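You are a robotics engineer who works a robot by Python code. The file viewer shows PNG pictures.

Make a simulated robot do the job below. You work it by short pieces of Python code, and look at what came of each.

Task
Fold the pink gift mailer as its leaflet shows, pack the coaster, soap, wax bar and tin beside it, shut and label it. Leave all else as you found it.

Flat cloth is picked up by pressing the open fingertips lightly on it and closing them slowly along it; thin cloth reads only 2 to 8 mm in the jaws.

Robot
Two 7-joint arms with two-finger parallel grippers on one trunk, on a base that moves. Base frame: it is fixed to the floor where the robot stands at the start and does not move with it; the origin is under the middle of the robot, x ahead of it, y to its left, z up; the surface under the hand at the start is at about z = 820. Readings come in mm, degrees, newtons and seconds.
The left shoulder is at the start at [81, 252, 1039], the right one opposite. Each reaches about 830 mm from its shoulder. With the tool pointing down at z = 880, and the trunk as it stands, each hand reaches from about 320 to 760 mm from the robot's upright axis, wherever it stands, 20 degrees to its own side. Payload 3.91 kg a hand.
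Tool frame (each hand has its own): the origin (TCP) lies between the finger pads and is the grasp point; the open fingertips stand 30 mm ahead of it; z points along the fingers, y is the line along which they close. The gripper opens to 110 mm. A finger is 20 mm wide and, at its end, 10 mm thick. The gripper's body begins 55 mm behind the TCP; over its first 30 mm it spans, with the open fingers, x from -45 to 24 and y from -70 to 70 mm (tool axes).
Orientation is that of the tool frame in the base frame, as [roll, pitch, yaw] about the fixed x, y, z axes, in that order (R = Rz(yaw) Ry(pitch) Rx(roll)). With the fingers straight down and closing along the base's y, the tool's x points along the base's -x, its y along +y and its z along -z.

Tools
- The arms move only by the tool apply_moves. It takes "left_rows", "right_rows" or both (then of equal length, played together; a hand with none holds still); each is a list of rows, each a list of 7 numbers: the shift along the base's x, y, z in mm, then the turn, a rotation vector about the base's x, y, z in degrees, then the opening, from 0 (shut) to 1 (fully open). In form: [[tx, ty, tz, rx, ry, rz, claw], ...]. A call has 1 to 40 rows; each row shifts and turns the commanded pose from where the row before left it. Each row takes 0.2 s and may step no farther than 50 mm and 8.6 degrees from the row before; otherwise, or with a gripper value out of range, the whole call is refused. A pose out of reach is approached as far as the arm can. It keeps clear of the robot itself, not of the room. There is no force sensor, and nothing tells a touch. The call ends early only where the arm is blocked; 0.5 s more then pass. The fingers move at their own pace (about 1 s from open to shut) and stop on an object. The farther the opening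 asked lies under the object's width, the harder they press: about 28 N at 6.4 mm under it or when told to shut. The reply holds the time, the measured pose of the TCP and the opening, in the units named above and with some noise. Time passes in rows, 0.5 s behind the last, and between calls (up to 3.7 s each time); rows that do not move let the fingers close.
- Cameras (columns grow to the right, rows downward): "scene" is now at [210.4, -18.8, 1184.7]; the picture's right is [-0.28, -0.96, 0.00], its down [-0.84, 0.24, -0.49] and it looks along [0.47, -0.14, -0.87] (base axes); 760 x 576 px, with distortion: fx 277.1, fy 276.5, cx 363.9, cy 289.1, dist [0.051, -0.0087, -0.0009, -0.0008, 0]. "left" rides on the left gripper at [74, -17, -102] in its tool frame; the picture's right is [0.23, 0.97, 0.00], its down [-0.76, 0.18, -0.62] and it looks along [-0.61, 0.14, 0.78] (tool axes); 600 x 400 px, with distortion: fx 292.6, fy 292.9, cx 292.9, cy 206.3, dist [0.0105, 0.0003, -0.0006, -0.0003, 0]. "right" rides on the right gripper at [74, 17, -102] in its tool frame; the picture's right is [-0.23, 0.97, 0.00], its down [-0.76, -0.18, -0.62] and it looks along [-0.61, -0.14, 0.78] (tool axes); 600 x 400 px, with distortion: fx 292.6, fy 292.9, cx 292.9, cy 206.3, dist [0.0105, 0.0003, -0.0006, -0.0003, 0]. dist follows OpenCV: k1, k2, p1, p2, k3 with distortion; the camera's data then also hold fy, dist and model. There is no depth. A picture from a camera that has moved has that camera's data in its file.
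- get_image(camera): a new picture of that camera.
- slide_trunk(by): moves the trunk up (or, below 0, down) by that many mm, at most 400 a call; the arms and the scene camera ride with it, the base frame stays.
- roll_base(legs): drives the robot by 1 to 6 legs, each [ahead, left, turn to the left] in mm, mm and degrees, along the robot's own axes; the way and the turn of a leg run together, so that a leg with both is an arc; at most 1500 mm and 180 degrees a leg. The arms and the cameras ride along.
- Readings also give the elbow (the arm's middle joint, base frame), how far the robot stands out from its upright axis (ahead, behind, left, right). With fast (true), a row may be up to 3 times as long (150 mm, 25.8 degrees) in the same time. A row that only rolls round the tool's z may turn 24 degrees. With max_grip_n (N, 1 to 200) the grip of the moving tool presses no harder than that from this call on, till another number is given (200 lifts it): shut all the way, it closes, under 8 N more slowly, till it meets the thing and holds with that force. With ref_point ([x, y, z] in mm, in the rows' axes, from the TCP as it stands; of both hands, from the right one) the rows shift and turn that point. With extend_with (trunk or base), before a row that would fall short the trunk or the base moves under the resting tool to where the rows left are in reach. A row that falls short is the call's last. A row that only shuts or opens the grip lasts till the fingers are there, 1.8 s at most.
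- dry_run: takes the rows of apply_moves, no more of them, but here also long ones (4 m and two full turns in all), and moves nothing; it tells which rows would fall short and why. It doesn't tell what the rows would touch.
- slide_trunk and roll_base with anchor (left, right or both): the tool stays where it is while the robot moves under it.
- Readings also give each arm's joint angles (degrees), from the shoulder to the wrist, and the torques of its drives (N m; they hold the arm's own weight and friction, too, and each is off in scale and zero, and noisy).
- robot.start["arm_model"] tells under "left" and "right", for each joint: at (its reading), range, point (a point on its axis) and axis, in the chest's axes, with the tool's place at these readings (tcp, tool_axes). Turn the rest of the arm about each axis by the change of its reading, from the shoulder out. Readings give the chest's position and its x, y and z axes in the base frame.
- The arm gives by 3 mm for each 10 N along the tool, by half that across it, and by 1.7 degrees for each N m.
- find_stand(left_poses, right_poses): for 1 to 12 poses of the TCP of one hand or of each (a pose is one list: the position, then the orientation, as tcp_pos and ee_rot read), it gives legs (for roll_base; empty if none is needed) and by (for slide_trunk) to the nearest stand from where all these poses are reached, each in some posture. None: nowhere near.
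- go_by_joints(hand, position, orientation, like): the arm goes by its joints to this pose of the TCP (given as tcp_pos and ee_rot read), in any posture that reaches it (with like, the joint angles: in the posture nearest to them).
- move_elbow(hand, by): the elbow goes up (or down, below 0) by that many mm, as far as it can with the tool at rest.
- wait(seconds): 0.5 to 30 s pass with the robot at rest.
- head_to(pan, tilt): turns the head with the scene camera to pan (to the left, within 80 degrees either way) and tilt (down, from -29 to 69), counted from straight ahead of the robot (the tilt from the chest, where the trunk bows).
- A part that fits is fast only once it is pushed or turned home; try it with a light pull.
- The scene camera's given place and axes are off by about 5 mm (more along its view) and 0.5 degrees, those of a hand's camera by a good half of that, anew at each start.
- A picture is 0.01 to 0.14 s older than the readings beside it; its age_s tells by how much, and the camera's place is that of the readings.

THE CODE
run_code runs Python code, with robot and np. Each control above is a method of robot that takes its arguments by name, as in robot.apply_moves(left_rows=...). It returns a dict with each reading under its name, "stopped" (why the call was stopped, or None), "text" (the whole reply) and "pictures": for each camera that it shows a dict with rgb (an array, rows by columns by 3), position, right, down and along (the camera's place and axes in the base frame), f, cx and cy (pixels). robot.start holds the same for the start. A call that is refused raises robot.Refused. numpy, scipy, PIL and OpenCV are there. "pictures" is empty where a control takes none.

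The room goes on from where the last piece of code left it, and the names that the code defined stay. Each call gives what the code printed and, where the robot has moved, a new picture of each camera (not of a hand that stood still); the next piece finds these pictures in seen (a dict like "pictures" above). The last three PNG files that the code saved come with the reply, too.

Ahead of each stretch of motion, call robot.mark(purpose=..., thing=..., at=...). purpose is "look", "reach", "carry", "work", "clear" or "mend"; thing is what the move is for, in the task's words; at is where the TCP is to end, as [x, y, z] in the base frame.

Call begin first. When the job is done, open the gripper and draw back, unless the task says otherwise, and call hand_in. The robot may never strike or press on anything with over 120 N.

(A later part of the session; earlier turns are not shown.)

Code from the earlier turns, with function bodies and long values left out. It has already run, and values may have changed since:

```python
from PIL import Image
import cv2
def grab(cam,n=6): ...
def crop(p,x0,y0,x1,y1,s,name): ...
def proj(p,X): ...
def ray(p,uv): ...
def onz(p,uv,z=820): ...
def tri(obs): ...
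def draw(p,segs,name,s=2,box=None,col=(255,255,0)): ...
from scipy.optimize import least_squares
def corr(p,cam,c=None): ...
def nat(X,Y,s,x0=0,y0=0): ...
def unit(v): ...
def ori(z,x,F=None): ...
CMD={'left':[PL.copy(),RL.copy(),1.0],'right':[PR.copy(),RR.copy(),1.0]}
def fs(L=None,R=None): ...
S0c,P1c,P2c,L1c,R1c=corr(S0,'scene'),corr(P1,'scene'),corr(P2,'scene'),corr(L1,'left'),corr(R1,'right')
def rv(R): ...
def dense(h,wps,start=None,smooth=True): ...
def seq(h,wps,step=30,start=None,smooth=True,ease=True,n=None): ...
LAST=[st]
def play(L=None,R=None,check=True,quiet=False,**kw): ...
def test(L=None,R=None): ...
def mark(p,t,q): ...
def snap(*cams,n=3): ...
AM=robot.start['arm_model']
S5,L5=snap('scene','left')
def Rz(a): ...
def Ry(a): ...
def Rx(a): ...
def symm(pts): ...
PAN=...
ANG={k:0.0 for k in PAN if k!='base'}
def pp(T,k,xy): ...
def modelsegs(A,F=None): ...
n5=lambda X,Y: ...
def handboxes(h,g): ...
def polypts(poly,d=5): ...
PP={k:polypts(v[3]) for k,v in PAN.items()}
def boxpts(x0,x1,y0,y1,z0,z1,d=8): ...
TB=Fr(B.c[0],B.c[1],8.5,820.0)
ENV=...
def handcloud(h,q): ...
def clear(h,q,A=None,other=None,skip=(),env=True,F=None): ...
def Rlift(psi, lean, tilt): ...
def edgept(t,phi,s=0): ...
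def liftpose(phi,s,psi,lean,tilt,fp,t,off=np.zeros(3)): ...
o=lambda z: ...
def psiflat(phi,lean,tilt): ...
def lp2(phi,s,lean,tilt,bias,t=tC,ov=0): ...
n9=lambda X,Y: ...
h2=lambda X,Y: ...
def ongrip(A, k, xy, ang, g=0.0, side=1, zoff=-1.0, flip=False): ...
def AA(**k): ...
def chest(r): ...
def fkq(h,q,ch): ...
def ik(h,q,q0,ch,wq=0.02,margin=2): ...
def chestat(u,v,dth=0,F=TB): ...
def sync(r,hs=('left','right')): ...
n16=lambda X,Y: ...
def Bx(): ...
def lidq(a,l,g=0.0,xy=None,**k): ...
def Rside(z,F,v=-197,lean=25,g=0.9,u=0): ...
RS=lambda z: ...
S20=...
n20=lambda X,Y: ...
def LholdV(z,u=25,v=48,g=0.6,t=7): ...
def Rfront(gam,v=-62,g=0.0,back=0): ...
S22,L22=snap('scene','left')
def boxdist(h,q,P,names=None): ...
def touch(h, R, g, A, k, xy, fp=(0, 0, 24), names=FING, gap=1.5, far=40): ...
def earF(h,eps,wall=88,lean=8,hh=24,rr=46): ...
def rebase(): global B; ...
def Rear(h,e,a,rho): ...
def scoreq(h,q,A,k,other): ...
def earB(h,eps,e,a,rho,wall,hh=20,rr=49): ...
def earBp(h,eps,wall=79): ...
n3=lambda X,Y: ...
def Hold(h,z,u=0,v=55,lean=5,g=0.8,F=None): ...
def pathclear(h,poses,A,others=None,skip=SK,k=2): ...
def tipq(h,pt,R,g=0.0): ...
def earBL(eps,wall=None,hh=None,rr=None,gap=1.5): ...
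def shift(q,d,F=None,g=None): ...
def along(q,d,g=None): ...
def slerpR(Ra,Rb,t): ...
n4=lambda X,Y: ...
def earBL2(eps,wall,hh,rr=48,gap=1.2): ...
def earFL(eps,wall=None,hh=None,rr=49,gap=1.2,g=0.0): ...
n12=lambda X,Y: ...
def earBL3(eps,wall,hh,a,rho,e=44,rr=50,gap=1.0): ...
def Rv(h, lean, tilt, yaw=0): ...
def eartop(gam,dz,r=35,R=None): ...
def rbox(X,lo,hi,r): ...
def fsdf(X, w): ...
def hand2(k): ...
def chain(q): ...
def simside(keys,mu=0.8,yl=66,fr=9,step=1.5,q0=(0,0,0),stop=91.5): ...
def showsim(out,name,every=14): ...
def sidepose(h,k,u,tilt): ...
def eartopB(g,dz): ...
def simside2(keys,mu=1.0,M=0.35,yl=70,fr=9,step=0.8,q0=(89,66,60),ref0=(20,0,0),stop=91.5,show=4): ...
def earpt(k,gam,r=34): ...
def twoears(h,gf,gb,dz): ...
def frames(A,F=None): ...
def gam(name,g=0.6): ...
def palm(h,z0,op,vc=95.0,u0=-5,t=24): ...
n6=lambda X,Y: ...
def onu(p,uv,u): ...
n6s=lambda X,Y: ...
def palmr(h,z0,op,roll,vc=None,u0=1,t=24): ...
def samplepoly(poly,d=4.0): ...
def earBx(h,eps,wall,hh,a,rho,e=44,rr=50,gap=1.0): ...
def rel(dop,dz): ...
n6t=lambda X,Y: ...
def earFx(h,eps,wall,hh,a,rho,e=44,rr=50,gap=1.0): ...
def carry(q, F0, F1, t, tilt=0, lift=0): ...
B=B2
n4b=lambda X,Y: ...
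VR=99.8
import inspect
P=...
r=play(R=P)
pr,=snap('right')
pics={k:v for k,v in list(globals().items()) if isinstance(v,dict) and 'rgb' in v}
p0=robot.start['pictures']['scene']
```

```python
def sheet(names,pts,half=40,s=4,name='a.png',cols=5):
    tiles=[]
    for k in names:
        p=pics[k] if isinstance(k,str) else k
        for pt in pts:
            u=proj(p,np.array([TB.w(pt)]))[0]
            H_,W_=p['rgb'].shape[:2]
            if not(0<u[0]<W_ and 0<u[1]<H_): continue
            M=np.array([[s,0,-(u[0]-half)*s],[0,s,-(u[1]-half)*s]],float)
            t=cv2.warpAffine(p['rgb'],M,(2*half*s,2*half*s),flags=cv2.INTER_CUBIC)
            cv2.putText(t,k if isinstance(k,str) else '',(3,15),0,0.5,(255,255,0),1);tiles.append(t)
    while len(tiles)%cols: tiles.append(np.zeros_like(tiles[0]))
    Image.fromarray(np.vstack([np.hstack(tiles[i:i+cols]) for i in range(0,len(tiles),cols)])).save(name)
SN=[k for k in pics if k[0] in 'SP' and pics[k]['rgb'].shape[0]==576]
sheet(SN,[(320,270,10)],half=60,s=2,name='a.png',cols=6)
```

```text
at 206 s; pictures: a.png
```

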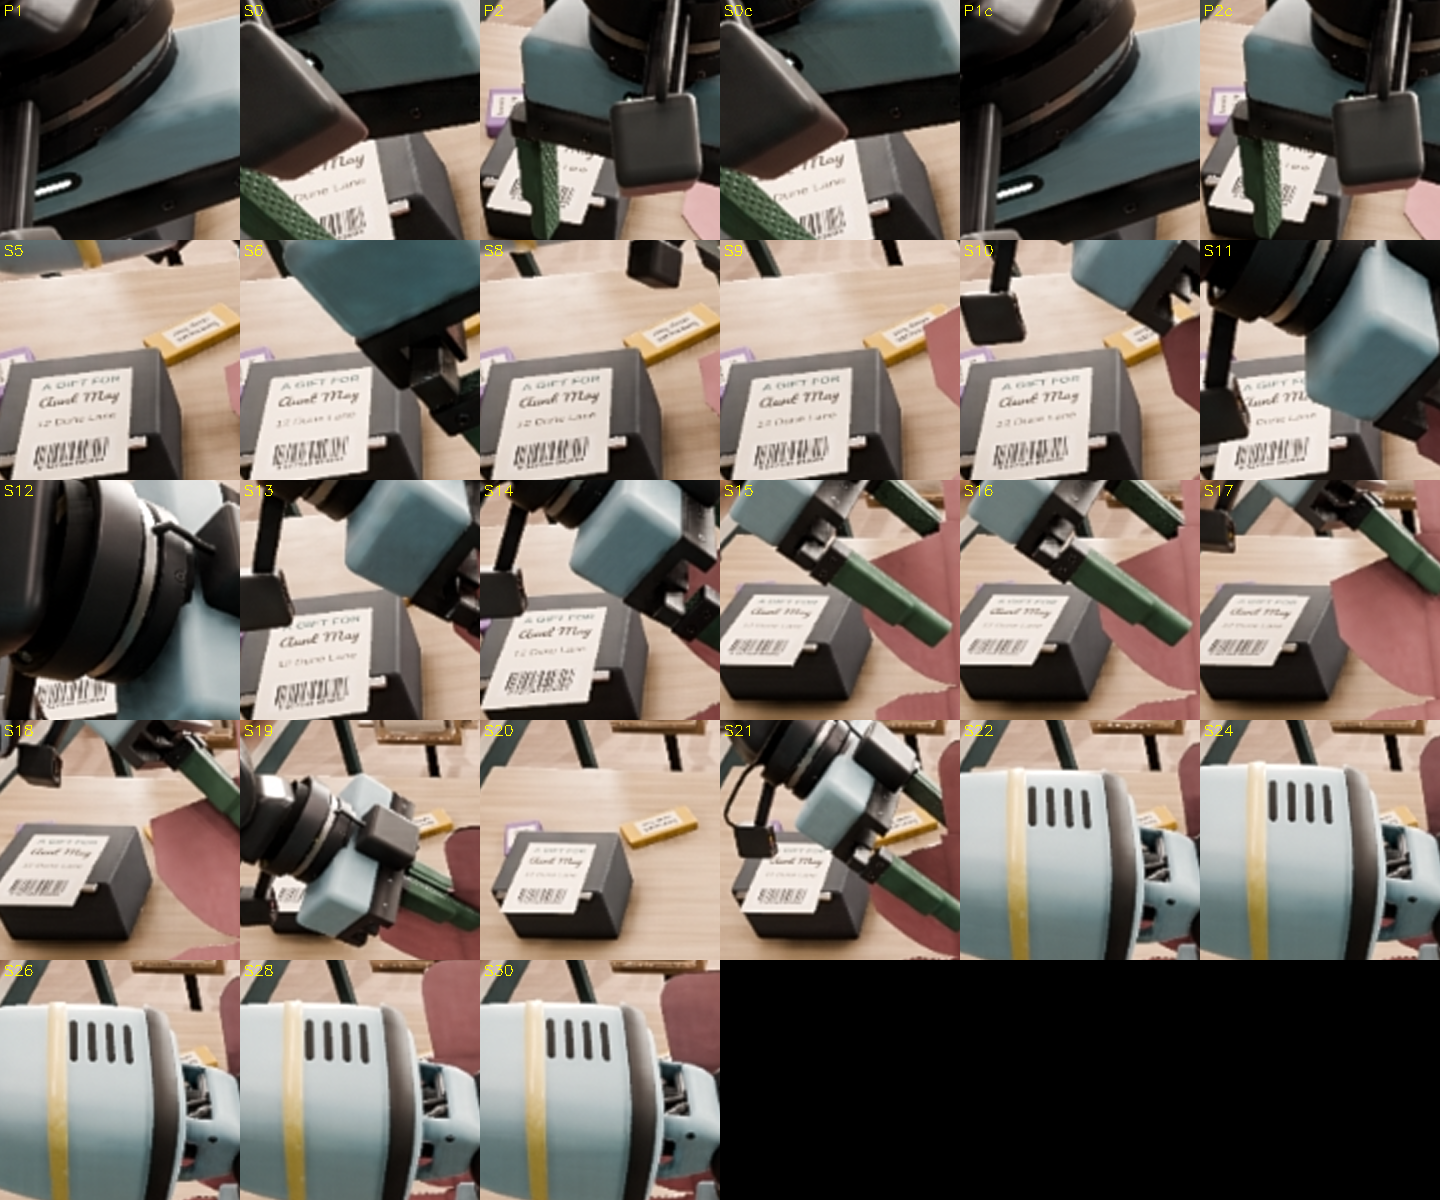

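```python
def zoom(p,pt,half=30,s=12,name='a.png',F=None,segs=None,grid=True):
    F=F or TB
    u=proj(p,np.array([F.w(pt)]))[0];x0=int(round(u[0]-half));y0=int(round(u[1]-half))
    M=np.array([[s,0,-(x0-0.5)*s-0.5],[0,s,-(y0-0.5)*s-0.5]],float)
    t=cv2.warpAffine(p['rgb'],M,(2*half*s,2*half*s),flags=cv2.INTER_CUBIC)
    for sg in segs or []:
        uu=(proj(p,np.linspace(sg[0],sg[1],6))-[x0,y0]+0.5)*s-0.5
        cv2.polylines(t,[np.round(uu*16).astype(np.int32)],False,sg[2] if len(sg)>2 else (0,255,255),1,cv2.LINE_AA,4)
    if name: Image.fromarray(t).save(name)
    return t,(x0,y0,s)
t1,o1=zoom(S5,(345,185,10),36,10,None);t2,o2=zoom(S20,(345,185,10),30,12,None)
Image.fromarray(np.hstack([t1,t2])).save('a.png');print(o1,o2)
t1,o3=zoom(P2c,(300,360,10),30,8,None);t2,o4=zoom(S20,(300,360,10),20,12,None);t3,o5=zoom(S5,(300,360,10),30,8,None)
Image.fromarray(np.hstack([t1,t2,t3])).save('b.png');print(o3,o4,o5)
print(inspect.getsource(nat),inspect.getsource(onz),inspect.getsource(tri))
```

```text
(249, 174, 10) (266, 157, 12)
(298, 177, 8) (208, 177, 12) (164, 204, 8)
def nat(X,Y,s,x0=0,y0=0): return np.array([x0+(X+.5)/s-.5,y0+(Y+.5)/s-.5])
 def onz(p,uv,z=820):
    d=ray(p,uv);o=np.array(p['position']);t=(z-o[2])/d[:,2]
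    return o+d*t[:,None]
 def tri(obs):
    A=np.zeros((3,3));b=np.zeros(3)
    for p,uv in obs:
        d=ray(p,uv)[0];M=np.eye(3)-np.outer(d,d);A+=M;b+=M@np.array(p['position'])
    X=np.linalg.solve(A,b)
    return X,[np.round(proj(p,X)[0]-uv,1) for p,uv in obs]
at 206 s; pictures: a.png, b.png
```

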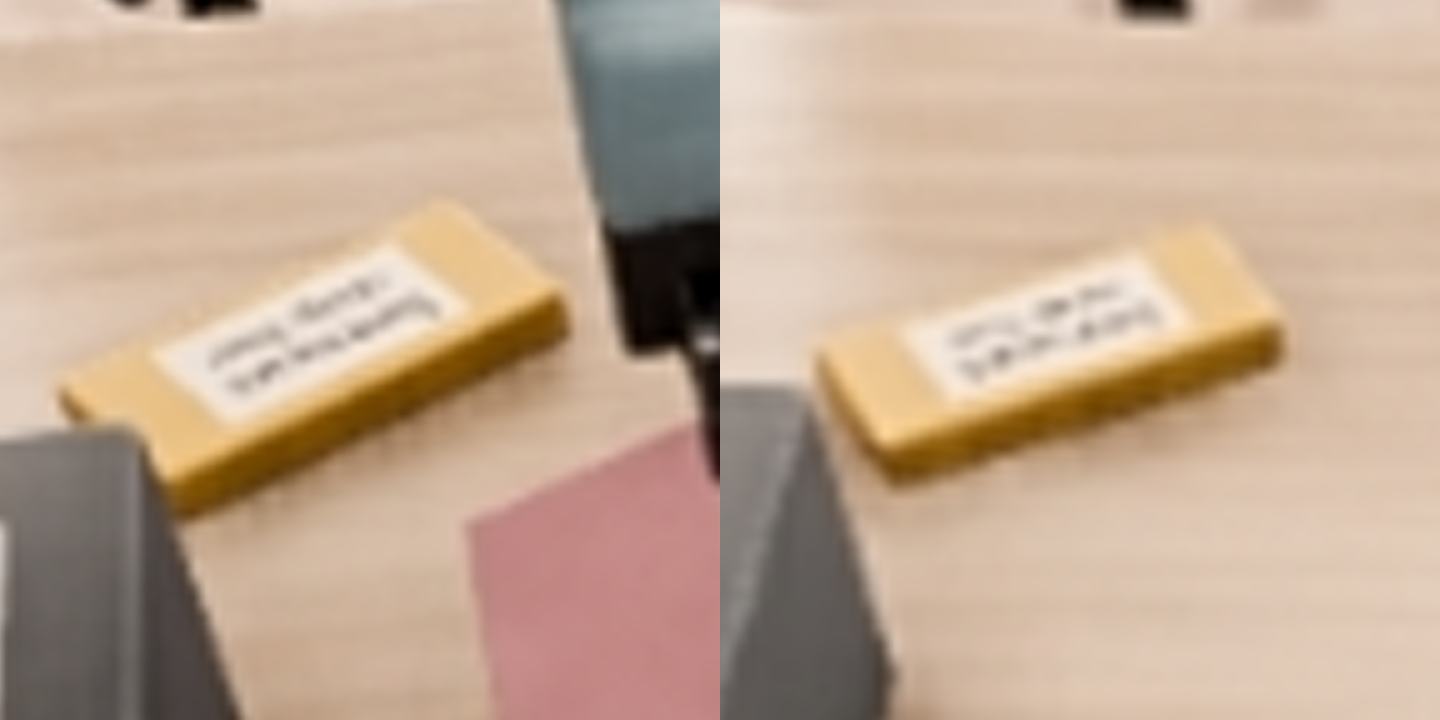

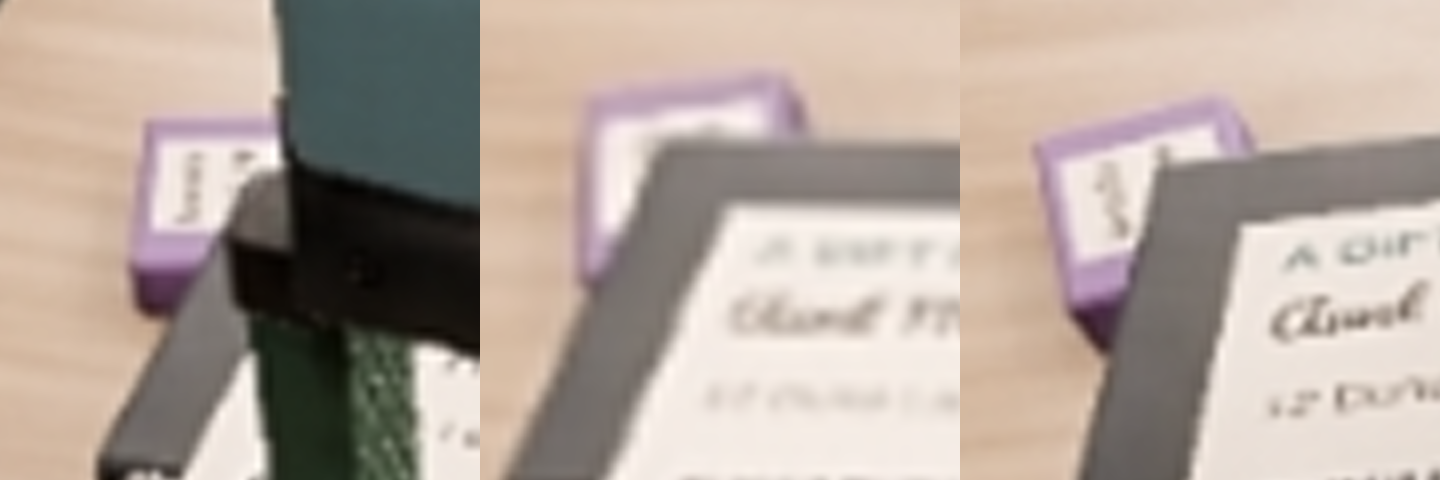

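```python
def bcorner(x,c):
    u,v,th,L,Wd,H=x
    return TB.w(np.array([u,v,0])+Rz(th)@np.array([c[0]*L/2,c[1]*Wd/2,0])+[0,0,c[2]*H])
def fitbox(obs,x0):
    f=lambda x:np.concatenate([proj(p,np.array([bcorner(x,c)]))[0]-uv for p,c,uv in obs])
    s=least_squares(f,x0);print(np.round(s.x,1),'rms',np.round(np.sqrt(np.mean(s.fun**2)),2));return s.x
def N(o,X,Y): return nat(X,Y,o[2],o[0],o[1])
# wax: long axis local x pointing to the right-far
ob=[(S5,(-1,1,1),N(o1,57,383)),(S5,(1,1,1),N(o1,447,197)),(S5,(1,-1,1),N(o1,568,292)),(S5,(-1,-1,1),N(o1,180,483)),(S5,(1,-1,0),N(o1,570,333)),(S5,(-1,-1,0),N(o1,192,520)),
(S20,(-1,1,1),N(o2,92,352)),(S20,(1,1,1),N(o2,483,222)),(S20,(1,-1,1),N(o2,565,320)),(S20,(-1,-1,1),N(o2,165,448)),(S20,(1,-1,0),N(o2,563,362)),(S20,(-1,-1,0),N(o2,177,487))]
WAX=fitbox(ob,[345,185,-60,100,40,15]);fitbox(ob[:6],WAX);fitbox(ob[6:],WAX)
ob=[(P2c,(1,1,1),N(o3,145,120)),(P2c,(-1,1,1),N(o3,130,270)),(P2c,(-1,1,0),N(o3,137,313)),(S20,(1,1,1),N(o4,105,97)),(S20,(1,-1,1),N(o4,305,70)),(S20,(-1,1,1),N(o4,97,275)),
(S5,(1,1,1),N(o5,73,143)),(S5,(1,-1,1),N(o5,267,95)),(S5,(-1,1,1),N(o5,110,305)),(S5,(-1,1,0),N(o5,143,350))]
SOAP=fitbox(ob,[300,360,20,70,50,25])
def circsegs(u,v,D,H,F=None,n=24):
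    F=F or TB;a=np.linspace(0,2*np.pi,n+1);S=[]
    for z,c in((0,(255,0,0)),(H,(0,255,255))):
        P=F.w(np.c_[u+D/2*np.cos(a),v+D/2*np.sin(a),np.full(n+1,z)]);S+=[(P[i],P[i+1],c) for i in range(n)]
    return S
ps,=snap('scene',n=5)
T=[zoom(p,(-25,390,10),30,6,None,segs=circsegs(-25,390,52,20))[0] for p in(S0c,P2c,ps,L1c)]
T2=[zoom(p,(185,-251,5),45,4,None,segs=circsegs(185,-251,90,8))[0] for p in(S0c,P2c,S20,R1c)]
Image.fromarray(np.vstack([np.hstack(T),np.hstack(T2)])).save('a.png')
```

```text
[357.5 194.4 -58.7  98.5  45.3  10.7] rms 0.38
[357.9 194.  -58.8  98.1  46.4  10.1] rms 0.25
[358.2 195.5 -58.8  99.2  44.   10.6] rms 0.22
[316.5 371.4  15.9  67.4  44.2  15. ] rms 0.29
at 206 s; pictures: a.png
```

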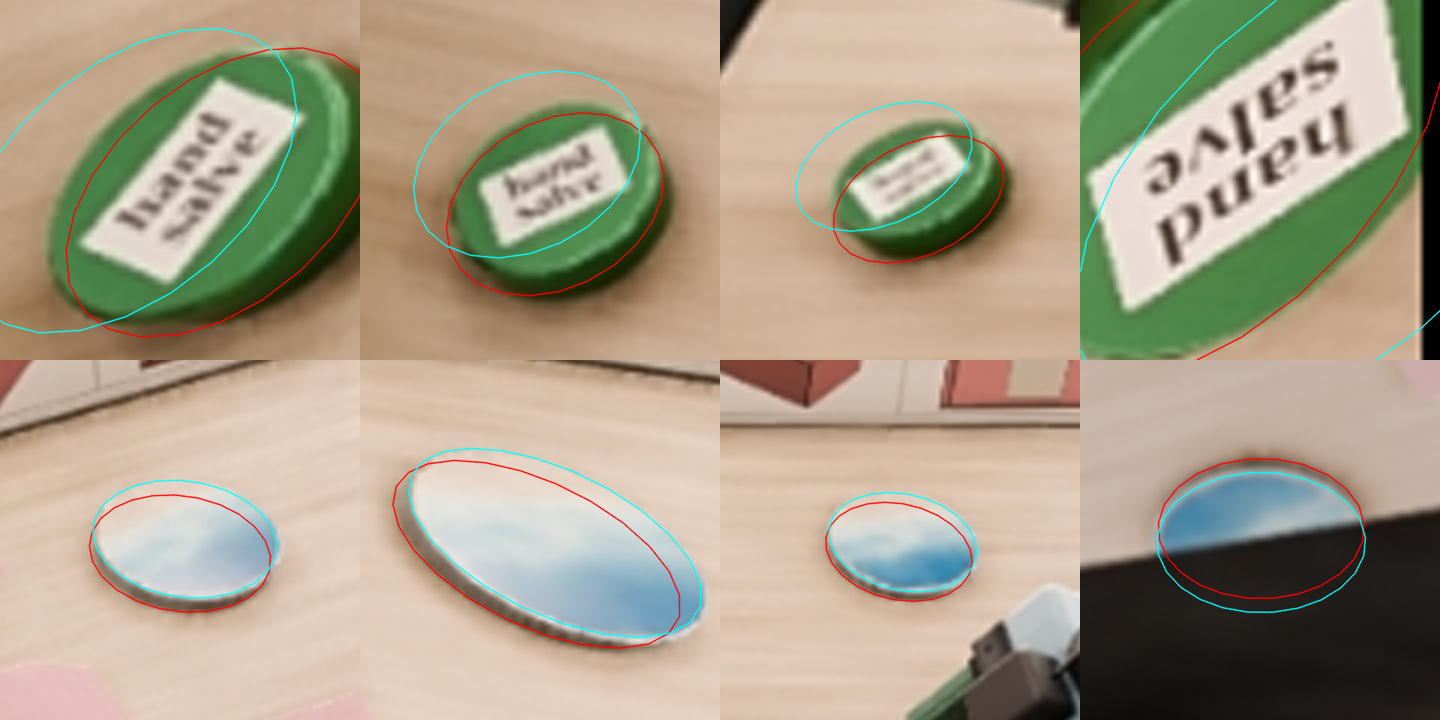

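```python
def greenhull(p,pt,half):
    u=proj(p,np.array([TB.w(pt)]))[0];s=6
    t,(x0,y0,_)=zoom(p,pt,half,s,None);t=t.astype(float)
    m=((t[...,1]-t[...,0])>2).astype(np.uint8)
    n,lab,st,_=cv2.connectedComponentsWithStats(m);k=1+np.argmax(st[1:,4])
    c=max(cv2.findContours((lab==k).astype(np.uint8),cv2.RETR_EXTERNAL,cv2.CHAIN_APPROX_NONE)[0],key=len)[:,0,:]
    return np.array([nat(X,Y,s,x0,y0) for X,Y in c[::8]])
def cylres(x,obs):
    u,v,D,H=x;a=np.linspace(0,2*np.pi,90,endpoint=False);out=[]
    for p,C in obs:
        P=np.vstack([TB.w(np.c_[u+D/2*np.cos(a),v+D/2*np.sin(a),np.full(90,z)]) for z in(0,H)])
        U=proj(p,P);th=np.linspace(0,2*np.pi,24,endpoint=False);Dn=np.c_[np.cos(th),np.sin(th)]
        out.append((U@Dn.T).max(0)-(C@Dn.T).max(0))
    return np.concatenate(out)
ob=[(p,greenhull(p,(-25,385,8),45)) for p in(S0c,P2c,ps,S22)]
for o in [ob]+[[x] for x in ob]:
    s=least_squares(cylres,[-25,385,50,14],args=(o,));print(np.round(s.x,1),np.round(np.sqrt(np.mean(s.fun**2)),2))
print(ENV.keys(),{k:(np.round(TB.l(v).min(0)),np.round(TB.l(v).max(0))) for k,v in ENV.items()})
print(PAN)
```

```text
[-26.9 384.6  46.4  14.2] 0.55
[-27.9 384.2  46.6  14.3] 0.32
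[-26.3 385.   47.   12.7] 0.27
[-24.9 386.   46.4  13. ] 0.23
[-24.6 386.4  46.7  12.5] 0.24
dict_keys(['disp', 'label', 'leaflet', 'coaster']) {'disp': (array([131., 212.,   0.]), array([275., 325.,  82.])), 'label': (array([ 97., 232.,  76.]), array([140., 312.,  80.])), 'leaflet': (array([ 297., -400.,    0.]), array([ 370., -100.,  290.])), 'coaster': (array([ 139., -297.,   10.]), array([ 231., -205.,   10.]))}
{'base': (None, None, 0, [(-69.3, -101), (69.3, -101), (69.3, 101), (-69.3, 101)]), 'front': ('base', (-69.3, 0), 180, [(0, 100), (78.5, 100), (78.5, 10), (72, 8), (68, 0), (68, 0), (72, -8), (78.5, -10), (78.5, -100), (0, -100)]), 'back': ('base', (69.3, 0), 0, [(0, 100), (78.5, 100), (78.5, -100), (0, -100)]), 'lid': ('back', (78.5, 0), 0, [(0, 92), (133, 92), (133, -92), (0, -92)]), 'tuck': ('lid', (133, 0), 0, [(0, 87), (50, 87), (64, 81), (70, 67), (70, -67), (64, -81), (50, -87), (0, -87)]), 'wL': ('lid', (0, 92), 90, [(0, -2), (8, -3), (24, -10), (45, -26), (69, -57.5), (69, -101), (0, -125.5)]), 'wR': ('lid', (0, -92), -90, [(0, 2), (8, 3), (24, 10), (45, 26), (69, 57.5), (69, 101), (0, 125.5)]), 'eBL': ('back', (0, 100), 90, [(0, -3), (61, -3), (64, -6), (64, -60), (41, -72.5), (0, -75)]), 'eBR': ('back', (0, -100), -90, [(0, 3), (61, 3), (64, 6), (64, 60), (41, 72.5), (0, 75)]), 'eFR': ('front', (0, 100), 90, [(0, -3), (61, -3), (64, -6), (64, -60), (41, -72.5), (0, -75)]), 'eFL': ('front', (0, -100), -90, [(0, 3), (61, 3), (64, 6), (64, 60), (41, 72.5), (0, 75)]), 'oL': ('base', (0, 101.5), 90, [(0, 70), (78.5, 70), (78.5, -70), (0, -70)]), 'sL': ('oL', (78.5, 0), 0, [(0, 66.5), (5.8, 66.5), (5.8, -66.5), (0, -66.5)]), 'iL': ('sL', (5.8, 0), 0, [(0, 66.5), (78.5, 63.5), (78.5, 49), (81.5, 46), (81.5, 26), (78.5, 23), (78.5, -23), (81.5, -26), (81.5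, -46), (78.5, -49), (78.5, -63.5), (0, -66.5)]), 'oR': ('base', (0, -101.5), -90, [(0, 70), (78.5, 70), (78.5, -70), (0, -70)]), 'sR': ('oR', (78.5, 0), 0, [(0, 66.5), (5.8, 66.5), (5.8, -66.5), (0, -66.5)]), 'iR': ('sR', (5.8, 0), 0, [(0, 66.5), (78.5, 63.5), (78.5, 49), (81.5, 46), (81.5, 26), (78.5, 23), (78.5, -23), (81.5, -26), (81.5, -46), (78.5, -49), (78.5, -63.5), (0, -66.5)])}
at 206 s; pictures: none, as the robot has not moved
```

```python
TIN=np.array([-26,385.3,46.5,13.5]);COA=np.array([185,-251,90.,8])
for h in AM: print(h,AM[h]['range'],np.round(AM[h]['point'],0).tolist(),AM[h]['tcp'],AM[h]['at'])
print({k:robot.start[k] for k in robot.start if k in('chest position','chest axes','stands out','trunk travel left (down, up)')})
def Rg(yaw,tilt=0,F=None,lean=0):
    # fingers down, camera toward the robot at yaw 0; tilt = wrist toward the camera side
    return (F or TB).R@Rz(yaw)@Ry(-tilt)@Rx(lean)@ori((0,0,-1),(-1,0,0))
def G(pt,R,op,F=None): return ((F or TB).w(pt)-R@np.array([0,0,30.]),R,op/110)
qs=G((316.5,371.4,3),Rg(15.9,5),70);qw=G((358,194.5,3),Rg(-58.7,10),70);qt=G((-26,385,3),Rg(0),70);qc=G((185,-251,2),Rg(0),108)
qb=G((12,45,5),Rg(0,0,B),60,B);qbr=G((12,-38,5),Rg(0,0,B),100,B)
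r_=fs(L=[qs,qw,qt,qb],R=[qc,qbr])
r_=fs(L=[qs,qb])
r_=fs(L=[qw,qb])
```

```text
left [[-66.0, 170.0], [-23.0, 147.0], [-147.0, 147.0], [2.0, 144.0], [-164.0, 164.0], [-115.0, 115.0], [-172.0, 172.0]] [[20.0, 182.0, 0.0], [20.0, 252.0, 0.0], [73.0, 298.0, 70.0], [206.0, 380.0, 246.0], [227.0, 286.0, 280.0], [234.0, 78.0, 301.0], [264.0, 78.0, 255.0]] [338.9, 77.8, 142.9] [142.79, 27.74, -87.9, 112.0, 109.88, -93.69, 85.31]
right [[-66.0, 170.0], [-23.0, 147.0], [-147.0, 147.0], [2.0, 144.0], [-164.0, 164.0], [-115.0, 115.0], [-172.0, 172.0]] [[20.0, -182.0, 0.0], [20.0, -252.0, 0.0], [-6.0, -327.0, 60.0], [-53.0, -490.0, 223.0], [5.0, -423.0, 274.0], [124.0, -258.0, 324.0], [154.0, -258.0, 279.0]] [228.8, -258.1, 166.2] [23.79, 131.15, 39.8, 126.88, -43.14, 83.44, -127.42]
{'trunk travel left (down, up)': [-300.0, 214.0], 'stands out': [474.0, 316.0, 440.0, 567.0], 'chest position': [64.4, -0.2, 1050.0], 'chest axes': [[0.8328, 0.0, -0.5536], [0.0, 1.0, 0.0], [0.5536, 0.0, 0.8328]]}
legs: [[375.0, 0.0, 0.0]]
by: 100.0
legs: [[300.0, 0.0, 0.0]]
by: 0.0
legs: [[300.0, 0.0, 0.0]]
by: 0.0
at 206 s; pictures: scene
```

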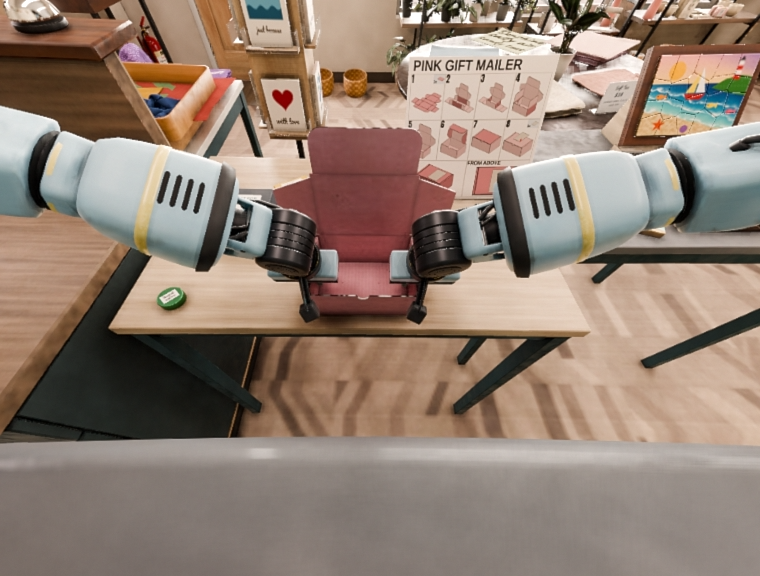

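```python
for uv in[(257,410),(459,412),(462,362),(598,281),(645,365),(235,436)]:
    print(uv,np.round(TB.l(onz(ps,np.array([uv],float),0)[0])))
print([k for k in robot.start])
ims=[cv2.resize(pics[k]['rgb'],(600,400)) for k in('L20','R23','R26','R0')]
Image.fromarray(np.vstack([np.hstack(ims[:2]),np.hstack(ims[2:])])).save('a.png');gam('a.png',0.7)
print(robot.start['text'][:2500])
```

```text
(257, 410) [ -66.  457. -820.]
(459, 412) [ -76. -424. -820.]
(462, 362) [ 148. -485. -820.]
(598, 281) [  640. -1358.  -820.]
(645, 365) [  145. -1331.  -820.]
(235, 436) [-164.  523. -820.]
['stopped', 'text', 'time', 'left_tcp_pos', 'left_ee_rot', 'left_gripper_width', 'left_joint angles', 'left_joint torques', 'left_elbow', 'right_tcp_pos', 'right_ee_rot', 'right_gripper_width', 'right_joint angles', 'right_joint torques', 'right_elbow', 'trunk travel left (down, up)', 'robot x, y, heading', 'stands out', 'chest position', 'chest axes', 'head pan, tilt', 'pictures', 'arm_model']
time: 0.0
left_tcp_pos: [425.3, 77.3, 980.7]
left_ee_rot: [-179.9, 0.1, -179.8]
left_gripper_width: 110.2
left_joint angles: [142.8, 27.7, -87.9, 112.0, 109.9, -93.7, 85.3]
left_joint torques: [16.16, 0.1, 8.42, -1.89, 0.1, 0.15, 0.03]
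left_elbow: [373.5, 378.5, 1141.6]
right_tcp_pos: [345.1, -258.6, 1061.6]
right_ee_rot: [180.0, 0.0, 179.9]
right_gripper_width: 110.1
right_joint angles: [23.8, 131.1, 39.8, 126.9, -43.1, 83.4, -127.4]
right_joint torques: [8.07, 6.99, 5.48, -5.7, -0.01, 0.05, -0.1]
right_elbow: [141.2, -487.9, 1266.2]
trunk travel left (down, up): [-300.0, 214.0]
robot x, y, heading: [2.0, 2.3, 0.1]
stands out: [474.0, 316.0, 440.0, 567.0]
chest position: [64.4, -0.2, 1050.0]
chest axes: [[0.8328, 0.0, -0.5536], [0.0, 1.0, 0.0], [0.5536, 0.0, 0.8328]]
head pan, tilt: [-16.0, 60.5]
at 206 s; pictures: a.png
```

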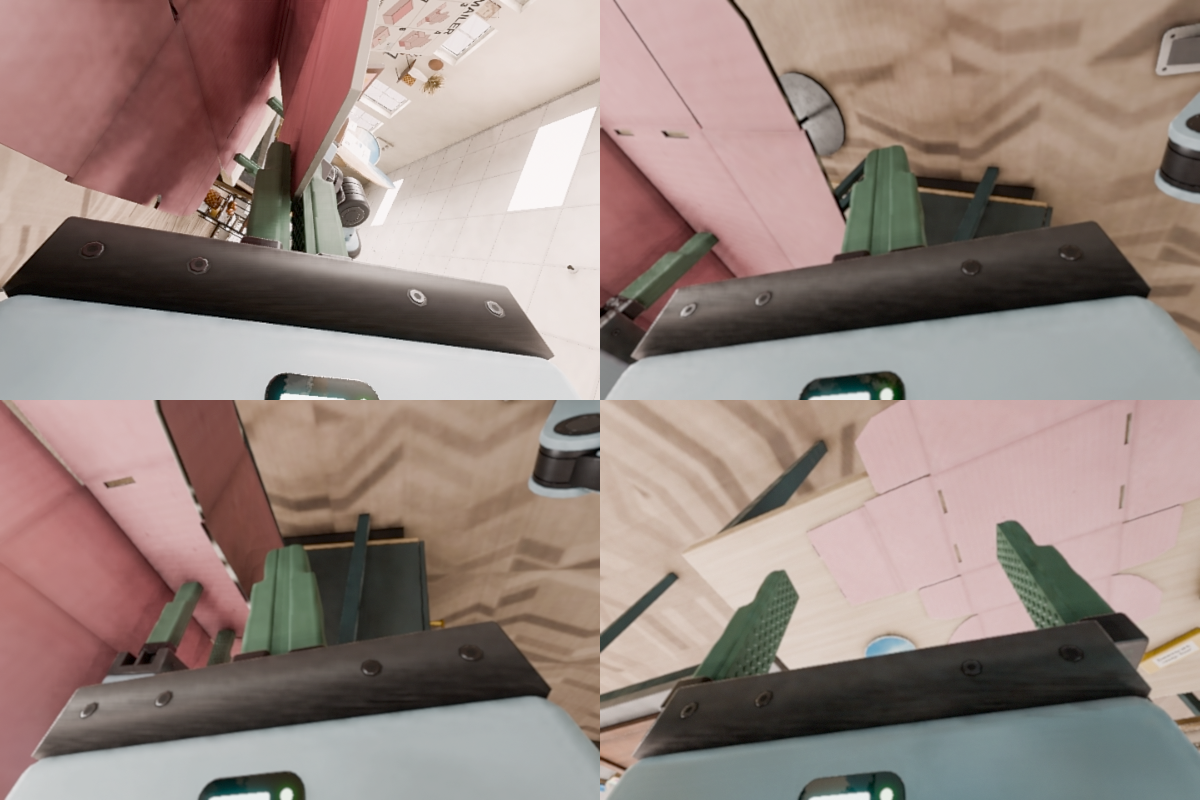

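```python
def chestH(u,v,dth=0,F=TB,off=43,z=1153,pitch=25.9):
    th=F.th+dth;p=F.w([u,v,0]);return np.array([p[0],p[1],0])+Rz(th)@[off,0,z],Rz(th)@Ry(pitch)
r=LAST[0];qL=r['left_joint angles'];qR=r['right_joint angles']
ch=chestH(-378,20,-14)
T={'soap':('left',G((316.5,371.4,3),Rg(15.9,4),70)),'soapUp':('left',G((316.5,371.4,110),Rg(15.9,4),70)),'wax':('left',G((358,194.5,2),Rg(-58.7,4),70)),'waxUp':('left',G((340,205,110),Rg(-58.7,4),70)),'tin':('left',G((-26,385,3),Rg(0),70)),
'boxL1':('left',G((10,-42,12),Rg(0,4,B),60,B)),'boxL1up':('left',G((5,-42,110),Rg(0,4,B),60,B)),'boxL2':('left',G((10,48,5),Rg(0,4,B),60,B)),'via':('left',G((0,260,130),Rg(0,4),60)),
'coa':('right',G((185,-251,2),Rg(35),108)),'boxR':('right',G((8,-36,4),Rg(35,0,B),100,B)),'boxRup':('right',G((4,-36,110),Rg(35,0,B),100,B))}
for k,(h,q) in T.items():
    s,e=ik(h,q,qL if h=='left' else qR,ch);P,R,pts,_=fkq(h,s,ch)
    print(k,s,e,'elbow',np.round(TB.l(pts[3])),'d',round(np.linalg.norm(pts[5]-pts[1])),clear(h,q,ANG)[:3])
for uv in[(107,65),(136,25)]:
    d=ray(S22,np.array([uv],float))[0]@TB.R;o=TB.l(np.array(S22['position']));print(np.round(o+d*(520-o[1])/d[1]))
```

```text
soap [ 118.1   53.1 -115.1   61.5  100.3  -67.    36.7] 0.0 elbow [ 18. 439. 320.] d 581 [(2.3, 'f+tip', 'table'), (2.3, 'f-tip', 'table'), (23.1, 'rail', 'disp')]
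soapUp [ 130.6   55.3 -115.1   65.2  100.6  -78.8   37.4] 0.0 elbow [  7. 450. 366.] d 572 [(50.7, 'f-tip', 'disp'), (65.7, 'f-', 'disp'), (85.0, 'f+tip', 'disp')]
wax [ 110.5   30.  -102.1   42.8  100.   -73.1  -33. ] 0.1 elbow [ 68. 314. 290.] d 618 [(1.3, 'f+tip', 'table'), (1.3, 'f-tip', 'table'), (26.2, 'f+', 'table')]
waxUp [ 123.    37.7 -104.2   57.2  101.9  -81.3  -26.6] 0.0 elbow [ 57. 357. 352.] d 591 [(41.0, 'f-tip', 'disp'), (58.8, 'f-', 'disp'), (93.9, 'f+tip', 'disp')]
tin [ 117.8  106.7 -114.6  137.9   72.3  -75.4   47.5] 0.0 elbow [-246.  583.  309.] d 287 [(3.0, 'f+tip', 'table'), (3.0, 'f-tip', 'table'), (28.0, 'f+', 'table')]
boxL1 [ 127.1   12.6 -118.2  112.9   86.4  -63.7  112.4] 0.0 elbow [ 71. 216. 375.] d 404 [(8.7, 'f-', 'iR'), (9.1, 'f-', 'sR'), (9.9, 'f+tip', 'base')]
boxL1up [ 137.5   15.6 -110.5  116.1   99.4  -69.8  108.7] 0.0 elbow [ 57. 236. 435.] d 390 [(32.3, 'f-tip', 'iR'), (32.3, 'f-tip', 'sR'), (35.9, 'f-tip', 'oR')]
boxL2 [ 130.1   26.3 -125.1  125.6   79.5  -60.9  112.2] 0.0 elbow [ 68. 298. 383.] d 347 [(2.5, 'f+', 'iL'), (2.7, 'f+', 'sL'), (2.9, 'f+tip', 'base')]
via [ 153.    80.7 -122.9  142.    96.2  -87.7   73.5] 14.8 elbow [-109.  547.  359.] d 266 [(88.7, 'rail', 'wL'), (96.4, 'body', 'wL'), (99.3, 'f-', 'wL')]
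coa [ 113.2   17.2 -105.    64.3   94.6  -74.6   -2.2] 0.0 elbow [ -81. -387.  301.] d 574 [(2.0, 'f+tip', 'table'), (2.0, 'f-tip', 'table'), (8.2, 'f+tip', 'coaster')]
boxR [ 119.4    5.2 -111.   101.8   89.3  -69.1   48. ] 0.0 elbow [ -56. -322.  334.] d 451 [(-1.6, 'wrist', 'lid'), (-0.8, 'wrist', 'tuck'), (0.9, 'f-', 'iR')]
boxRup [ 127.6    8.2 -100.6  105.4   99.   -78.5   47.2] 0.0 elbow [ -66. -336.  387.] d 436 [(9.7, 'wrist', 'tuck'), (19.1, 'body', 'lid'), (19.1, 'body', 'tuck')]
[372. 520. 268.]
[540. 520. 292.]
at 206 s; pictures: none, as the robot has not moved
```

```python
ps,=snap('scene',n=2);r=LAST[0]
PROF=[(0,45),(40,36),(70,36),(85,50),(120,56),(170,50),(200,38),(240,42),(280,55),(308,58)]
def armspheres(h,q,ch):
    P,R,pts,axs=fkq(h,q,ch);w=pts[5];e=pts[3];s=pts[1];out=[]
    d=unit(e-w)
    for t in np.arange(0,309,14): out.append((w+d*t,np.interp(t,*zip(*PROF))))
    for t in np.linspace(0,1,12): out.append((e+(s-e)*t,62))
    return out
im=cv2.resize(ps['rgb'],None,fx=2,fy=2,interpolation=cv2.INTER_CUBIC)
for h in('left','right'):
    for c,rad in armspheres(h,r[h+'_joint angles'],chest(r))[:23]:
        n=unit(c-np.array(ps['position']));a=unit(np.cross(n,[0,0,1]));b=np.cross(n,a);t=np.linspace(0,2*np.pi,30)
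        U=proj(ps,c+rad*(np.cos(t)[:,None]*a+np.sin(t)[:,None]*b))*2+0.5
        cv2.polylines(im,[np.round(U).astype(np.int32)],False,(255,255,0),1)
Image.fromarray(im[:800]).save('a.png')
```

```text
at 206 s; pictures: a.png
```

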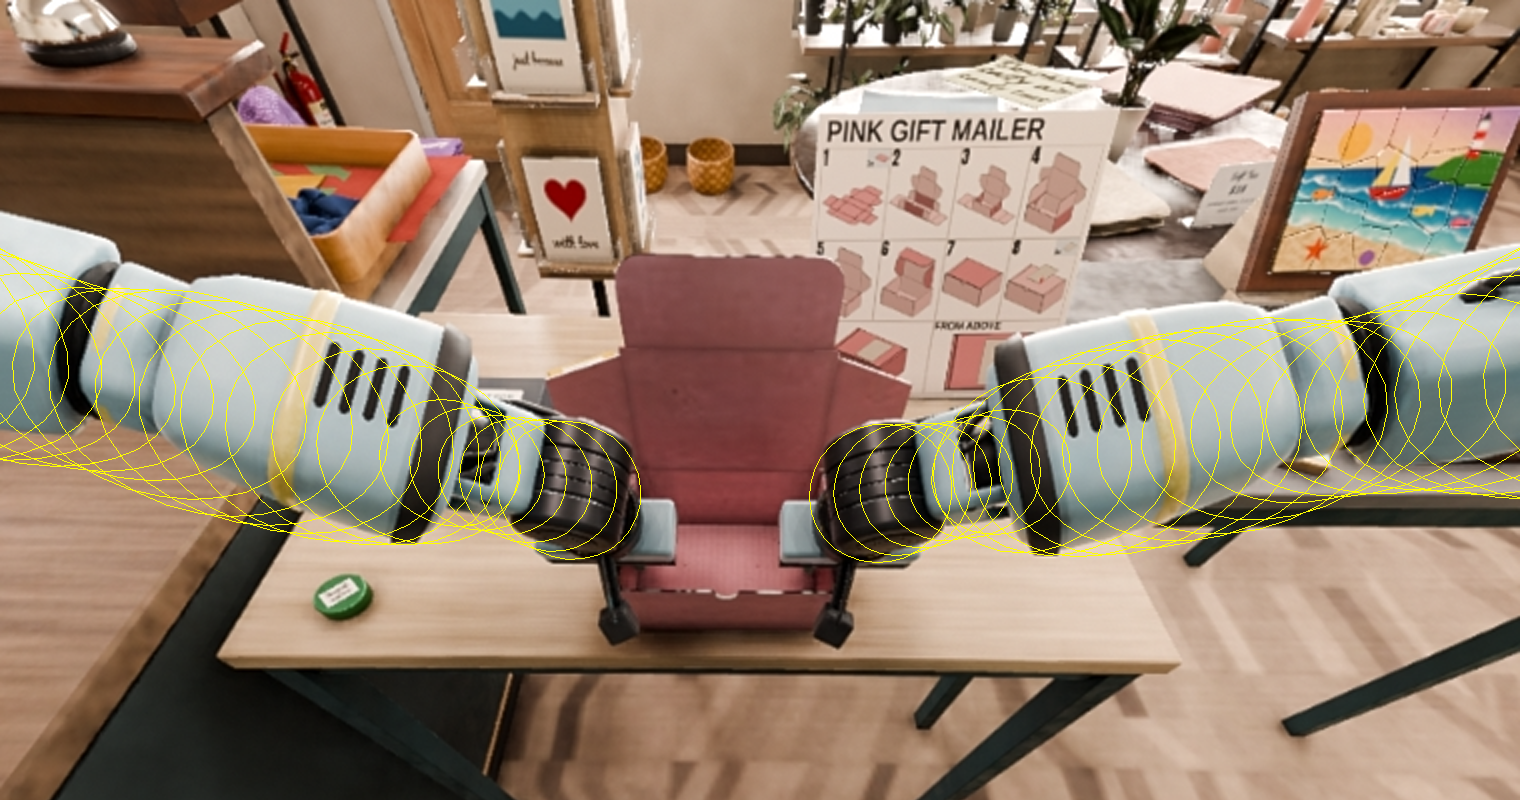

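```python
PROF=[(0,43),(35,32),(65,32),(85,50),(120,54),(160,48),(195,40),(240,42),(280,52),(300,56)]
def armspheres(h,q,ch):
    P,R,pts,axs=fkq(h,q,ch);w=pts[5];e=pts[3];s=pts[1];out=[]
    d=unit(pts[4]-w)
    for t in np.arange(0,301,14): out.append((w+d*t,np.interp(t,*zip(*PROF))))
    for t in np.linspace(0,1,12): out.append((e+(s-e)*t,62))
    return out
def armclear(h,q,ch,A=None,keys=('lid','tuck','wL','wR')):
    T=frames(A or ANG,None);C=np.vstack([pp(T,k,PP[k]) for k in keys])
    return round(min(np.linalg.norm(C-c,axis=1).min()-rad for c,rad in armspheres(h,q,ch)),1)
def ikz(h,q,q0,ch,ez):
    rg=np.array(AM[h]['range']);q0=np.clip(np.array(q0,float),rg[:,0]+2.1,rg[:,1]-2.1)
    def res(x):
        P,R,pts,_=fkq(h,x,ch);return np.r_[P-q[0],3*rv(R@q[1].T),0.1*(pts[3][2]-820-ez),0.003*(x-q0)]
    s=least_squares(res,q0,bounds=(rg[:,0]+2,rg[:,1]-2));return np.round(s.x,0),round(float(np.linalg.norm(s.fun[:6])),1)
for st in[(-378,20,-14),(-390,-30,-18),(-345,0,-5),(-395,20,-14)]:
    ch=chestH(*st);print(st)
    for k,q in(('soap',G((316.5,371.4,3),Rg(15.9,8),70)),('wax',G((358,194.5,2),Rg(-58.7,7),70))):
        s,e=ik('left',q,qL,ch);pts=fkq('left',s,ch)[2];print('  ',k,s,e,round(np.linalg.norm(pts[5]-pts[1])),clear('left',q,ANG,skip=('table',))[:3],clear('left',q,None,skip=('f+','f-','f+tip','f-tip'))[:2])
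    for k,q in(('L1',G((8,-30,12),Rg(0,8,B),60,B)),('L2',G((10,44,5),Rg(0,7,B),60,B)),('via',G((20,200,130),Rg(0,0),60))):
        o=[]
        for ez in(300,380,450,520):
            s,e=ikz('left',q,qL,ch,ez);pts=fkq('left',s,ch)[2];o.append((int(pts[3][2]-820),e,armclear('left',s,ch),int(s[3])))
        print('  ',k,o)
```

```text
(-378, 20, -14)
   soap [ 120.6   55.2 -118.5   67.4   97.   -62.4   41.3] 0.0 566 [(1.6, 'f+tip', 'table'), (1.6, 'f-tip', 'table'), (17.1, 'rail', 'disp')] [(17.1, 'rail', 'disp'), (19.7, 'cam', 'disp')]
   wax [ 110.4   32.7 -101.7   46.6  100.6  -70.3  -32.3] 0.1 612 [(0.8, 'f+tip', 'table'), (0.8, 'f-tip', 'table'), (20.8, 'cam', 'disp')] [(20.8, 'cam', 'disp'), (23.9, 'rail', 'disp')]
   L1 [(300, 0.0, np.float64(4.1), 117), (378, 0.0, np.float64(9.5), 117), (452, 0.0, np.float64(32.3), 117), (504, 0.2, np.float64(57.0), 117)]
   L2 [(300, 0.0, np.float64(32.6), 127), (378, 0.0, np.float64(27.6), 127), (448, 0.0, np.float64(30.3), 127), (480, 0.5, np.float64(36.5), 127)]
   via [(299, 0.0, np.float64(120.8), 139), (380, 0.0, np.float64(121.9), 139), (449, 0.0, np.float64(120.3), 139), (467, 1.0, np.float64(118.6), 138)]
(-390, -30, -18)
   soap [ 120.4   63.2 -118.6   63.    99.   -62.4   32.5] 0.0 577 [(1.6, 'f+tip', 'table'), (1.6, 'f-tip', 'table'), (17.1, 'rail', 'disp')] [(17.1, 'rail', 'disp'), (19.7, 'cam', 'disp')]
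   wax [ 110.8   43.2 -102.7   48.8  102.3  -69.7  -37. ] 0.1 608 [(0.8, 'f+tip', 'table'), (0.8, 'f-tip', 'table'), (20.8, 'cam', 'disp')] [(20.8, 'cam', 'disp'), (23.9, 'rail', 'disp')]
   L1 [(301, 0.0, np.float64(6.2), 127), (378, 0.0, np.float64(8.6), 127), (447, 0.0, np.float64(27.2), 127), (484, 0.4, np.float64(39.9), 127)]
   L2 [(298, 0.0, np.float64(36.5), 134), (380, 0.0, np.float64(29.7), 134), (444, 0.0, np.float64(28.3), 134), (449, 0.9, np.float64(28.8), 134)]
   via [(298, 0.0, np.float64(119.4), 140), (362, 0.4, np.float64(119.1), 140), (362, 1.9, np.float64(119.1), 140), (366, 3.3, np.float64(117.1), 140)]
(-345, 0, -5)
   soap [ 118.6   46.  -115.6   65.4   96.7  -63.2   39.9] 0.0 571 [(1.6, 'f+tip', 'table'), (1.6, 'f-tip', 'table'), (17.1, 'rail', 'disp')] [(17.1, 'rail', 'disp'), (19.7, 'cam', 'disp')]
   wax [ 110.    23.1 -100.6   44.1   99.5  -71.2  -33.9] 0.1 616 [(0.8, 'f+tip', 'table'), (0.8, 'f-tip', 'table'), (20.8, 'cam', 'disp')] [(20.8, 'cam', 'disp'), (23.9, 'rail', 'disp')]
   L1 [(299, 0.0, np.float64(6.2), 117), (380, 0.0, np.float64(12.1), 117), (452, 0.0, np.float64(33.6), 117), (510, 0.1, np.float64(62.4), 117)]
   L2 [(299, 0.0, np.float64(34.8), 127), (382, 0.0, np.float64(29.9), 127), (451, 0.0, np.float64(32.8), 127), (498, 0.2, np.float64(44.3), 127)]
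   via [(298, 0.0, np.float64(119.4), 138), (381, 0.0, np.float64(121.6), 138), (450, 0.0, np.float64(121.6), 138), (507, 0.2, np.float64(119.9), 138)]
(-395, 20, -14)
   soap [ 118.    52.3 -115.6   60.8   98.2  -63.5   37.9] 0.0 583 [(1.6, 'f+tip', 'table'), (1.6, 'f-tip', 'table'), (17.1, 'rail', 'disp')] [(17.1, 'rail', 'disp'), (19.7, 'cam', 'disp')]
   wax [108.8  27.5 -98.7  35.1 100.6 -72.4 -38.4] 0.1 628 [(0.8, 'f+tip', 'table'), (0.8, 'f-tip', 'table'), (20.8, 'cam', 'disp')] [(20.8, 'cam', 'disp'), (23.9, 'rail', 'disp')]
   L1 [(300, 0.0, np.float64(13.1), 115), (378, 0.0, np.float64(18.1), 115), (452, 0.0, np.float64(37.9), 115), (497, 0.3, np.float64(57.7), 115)]
   L2 [(301, 0.0, np.float64(36.2), 124), (378, 0.0, np.float64(32.1), 124), (447, 0.0, np.float64(34.8), 124), (474, 0.5, np.float64(38.8), 124)]
   via [(300, 0.0, np.float64(119.2), 135), (379, 0.0, np.float64(119.3), 135), (450, 0.0, np.float64(119.0), 135), (470, 0.7, np.float64(120.6), 135)]
at 206 s; pictures: none, as the robot has not moved
```

```python
qL0=tuple(CMD['left']);qR0=tuple(CMD['right'])
wl=[(qL0[0],qL0[1],24/110),shift(qL0,(0,0,45),g=26/110),G((-2,112,112),Rg(0,16,B),34,B),G((-8,220,140),Rg(10,8),55),G((-6,420,140),Rg(28,6),70)]
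wr=[qR0,shift(qR0,(0,0,45),g=26/110),G((-2,-108,110),Rg(0,16,B),34,B),G((-10,-160,122),Rg(20,10),70),G((-15,-205,110),Rg(45,6),108)]
Ls=[wl[0],wl[0]]+seq('left',wl[1:],start=wl[0],n=14);Rs=[qR0,qR0]+seq('right',wr[1:],start=qR0,n=14)
pathclear('left',Ls,ANG,others=Rs,skip=());pathclear('right',Rs,ANG,others=Ls,skip=())
test(L=Ls,R=Rs)
```

```text
0 [ -1. 104.  21.] 0.22 [(4.9, 'f-tip', 'iL'), (5.3, 'f-', 'iL')]
1 [ -1. 104.  21.] 0.22 [(4.9, 'f-tip', 'iL'), (5.3, 'f-', 'iL')]
2 [ -1. 104.  33.] 0.22 [(5.2, 'f-tip', 'iL'), (5.5, 'f-', 'iL')]
3 [ -1. 104.  58.] 0.23 [(5.8, 'f-tip', 'iL'), (6.2, 'f-', 'iL')]
4 [ -2. 106.  94.] 0.28 [(11.4, 'f-tip', 'iL'), (11.4, 'f-tip', 'sL')]
5 [ -2. 117. 117.] 0.33 [(33.3, 'f-tip', 'iL'), (33.3, 'f-tip', 'sL')]
6 [ -6. 144. 128.] 0.38 [(47.1, 'f-tip', 'oL'), (47.1, 'f-tip', 'sL')]
7 [-12. 182. 136.] 0.44 [(70.5, 'f-tip', 'oL'), (70.5, 'f-tip', 'sL')]
8 [-17. 220. 140.] 0.49 [(83.3, 'f-tip', 'wL'), (84.4, 'f-', 'wL')]
9 [-18. 254. 140.] 0.52 [(90.7, 'rail', 'wL'), (95.9, 'f-', 'wL')]
10 [-19. 287. 140.] 0.54 [(105.5, 'rail', 'wL'), (105.8, 'f-tip', 'label')]
11 [-20. 320. 140.] 0.57 [(104.0, 'f-tip', 'label'), (120.4, 'f-', 'label')]
12 [-20. 354. 140.] 0.59 [(101.8, 'f-tip', 'label'), (118.2, 'f-', 'label')]
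13 [-20. 388. 140.] 0.61 [(104.9, 'f-tip', 'label'), (119.0, 'f-', 'label')]
14 [-19. 414. 140.] 0.63 [(114.0, 'f-tip', 'label'), (125.7, 'f-', 'label')]
15 [-18. 426. 140.] 0.64 [(120.0, 'f-tip', 'label'), (130.4, 'f-', 'label')]
0 [ -0. -99.  23.] 0.22 [(3.8, 'f-tip', 'eBR'), (6.5, 'f-', 'eFR')]
1 [ -0. -99.  23.] 0.22 [(3.8, 'f-tip', 'eBR'), (6.5, 'f-', 'eFR')]
2 [ -0. -99.  32.] 0.22 [(4.0, 'f-tip', 'eBR'), (6.7, 'f-', 'eFR')]
3 [ -0. -99.  52.] 0.23 [(4.6, 'f-tip', 'eBR'), (7.2, 'f-tip', 'eFR')]
4 [  -1. -100.   80.] 0.25 [(11.0, 'f-tip', 'oR'), (11.0, 'f-tip', 'sR')]
5 [  -1. -106.  107.] 0.3 [(24.6, 'f+tip', 'iR'), (24.6, 'f+tip', 'sR')]
6 [  -4. -114.  114.] 0.37 [(30.9, 'f+tip', 'iR'), (30.9, 'f+tip', 'sR')]
7 [  -6. -125.  118.] 0.45 [(35.0, 'f+tip', 'iR'), (35.0, 'f+tip', 'sR')]
8 [  -9. -138.  121.] 0.53 [(38.3, 'f+tip', 'iR'), (38.3, 'f+tip', 'sR')]
9 [ -12. -151.  122.] 0.61 [(41.2, 'f+tip', 'oR'), (41.2, 'f+tip', 'sR')]
10 [ -14. -161.  122.] 0.68 [(44.1, 'f+tip', 'oR'), (44.1, 'f+tip', 'sR')]
11 [ -16. -171.  121.] 0.76 [(45.7, 'f+tip', 'oR'), (45.7, 'f+tip', 'sR')]
12 [ -17. -181.  119.] 0.83 [(47.6, 'f+tip', 'oR'), (47.6, 'f+tip', 'sR')]
13 [ -17. -190.  115.] 0.9 [(50.2, 'f+tip', 'oR'), (50.2, 'f+tip', 'sR')]
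14 [ -17. -196.  112.] 0.96 [(52.9, 'f+tip', 'oR'), (52.9, 'f+tip', 'sR')]
15 [ -17. -199.  110.] 0.98 [(54.4, 'f+tip', 'oR'), (54.4, 'f+tip', 'sR')]
16 every row is in reach
at 206 s; pictures: scene
```

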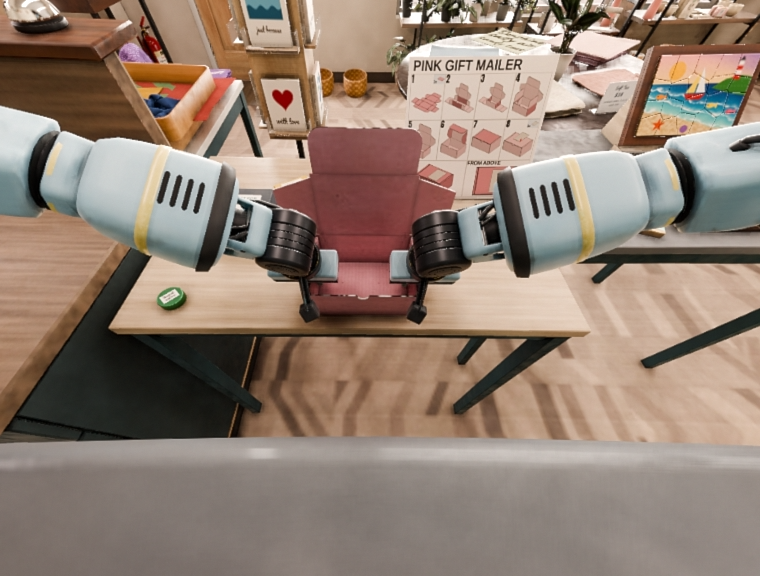

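```python
mark('clear','mailer side walls',Ls[-1])
r=play(L=Ls,R=Rs)
ps,=snap('scene',n=4);Sbox=ps
draw(ps,modelsegs(ANG),'a.png',4,(260,110,470,330));crop(ps,290,220,440,330,8,'b.png');gam('b.png')
```

```text
left tipB [-16.9 427.3 138.3] err [ 1.3  1.7 -1.7] rot [-0.3 -0.2 -0.2] w 70.0 q [142.2, 64.3, -119.0, 97.9, 95.3, -80.2, 58.9] tq [15.13, -5.96, 9.24, -1.07, 0.1, 0.13, 0.11]
right tipB [ -19.1 -199.   108.5] err [-1.7  0.4 -1.5] rot [-0.1 -0.1 -0. ] w 105.7 q [134.5, 43.2, -113.7, 106.2, 98.4, -70.3, 14.4] tq [16.96, -1.1, 8.81, -1.55, -0.07, 0.12, -0.06]
t 210.0 stopped None chest [-55.6, -179.8, 1152.1] base [-98.9, -185.1, 8.3]
at 210 s; pictures: scene, right, left, a.png, b.png
```

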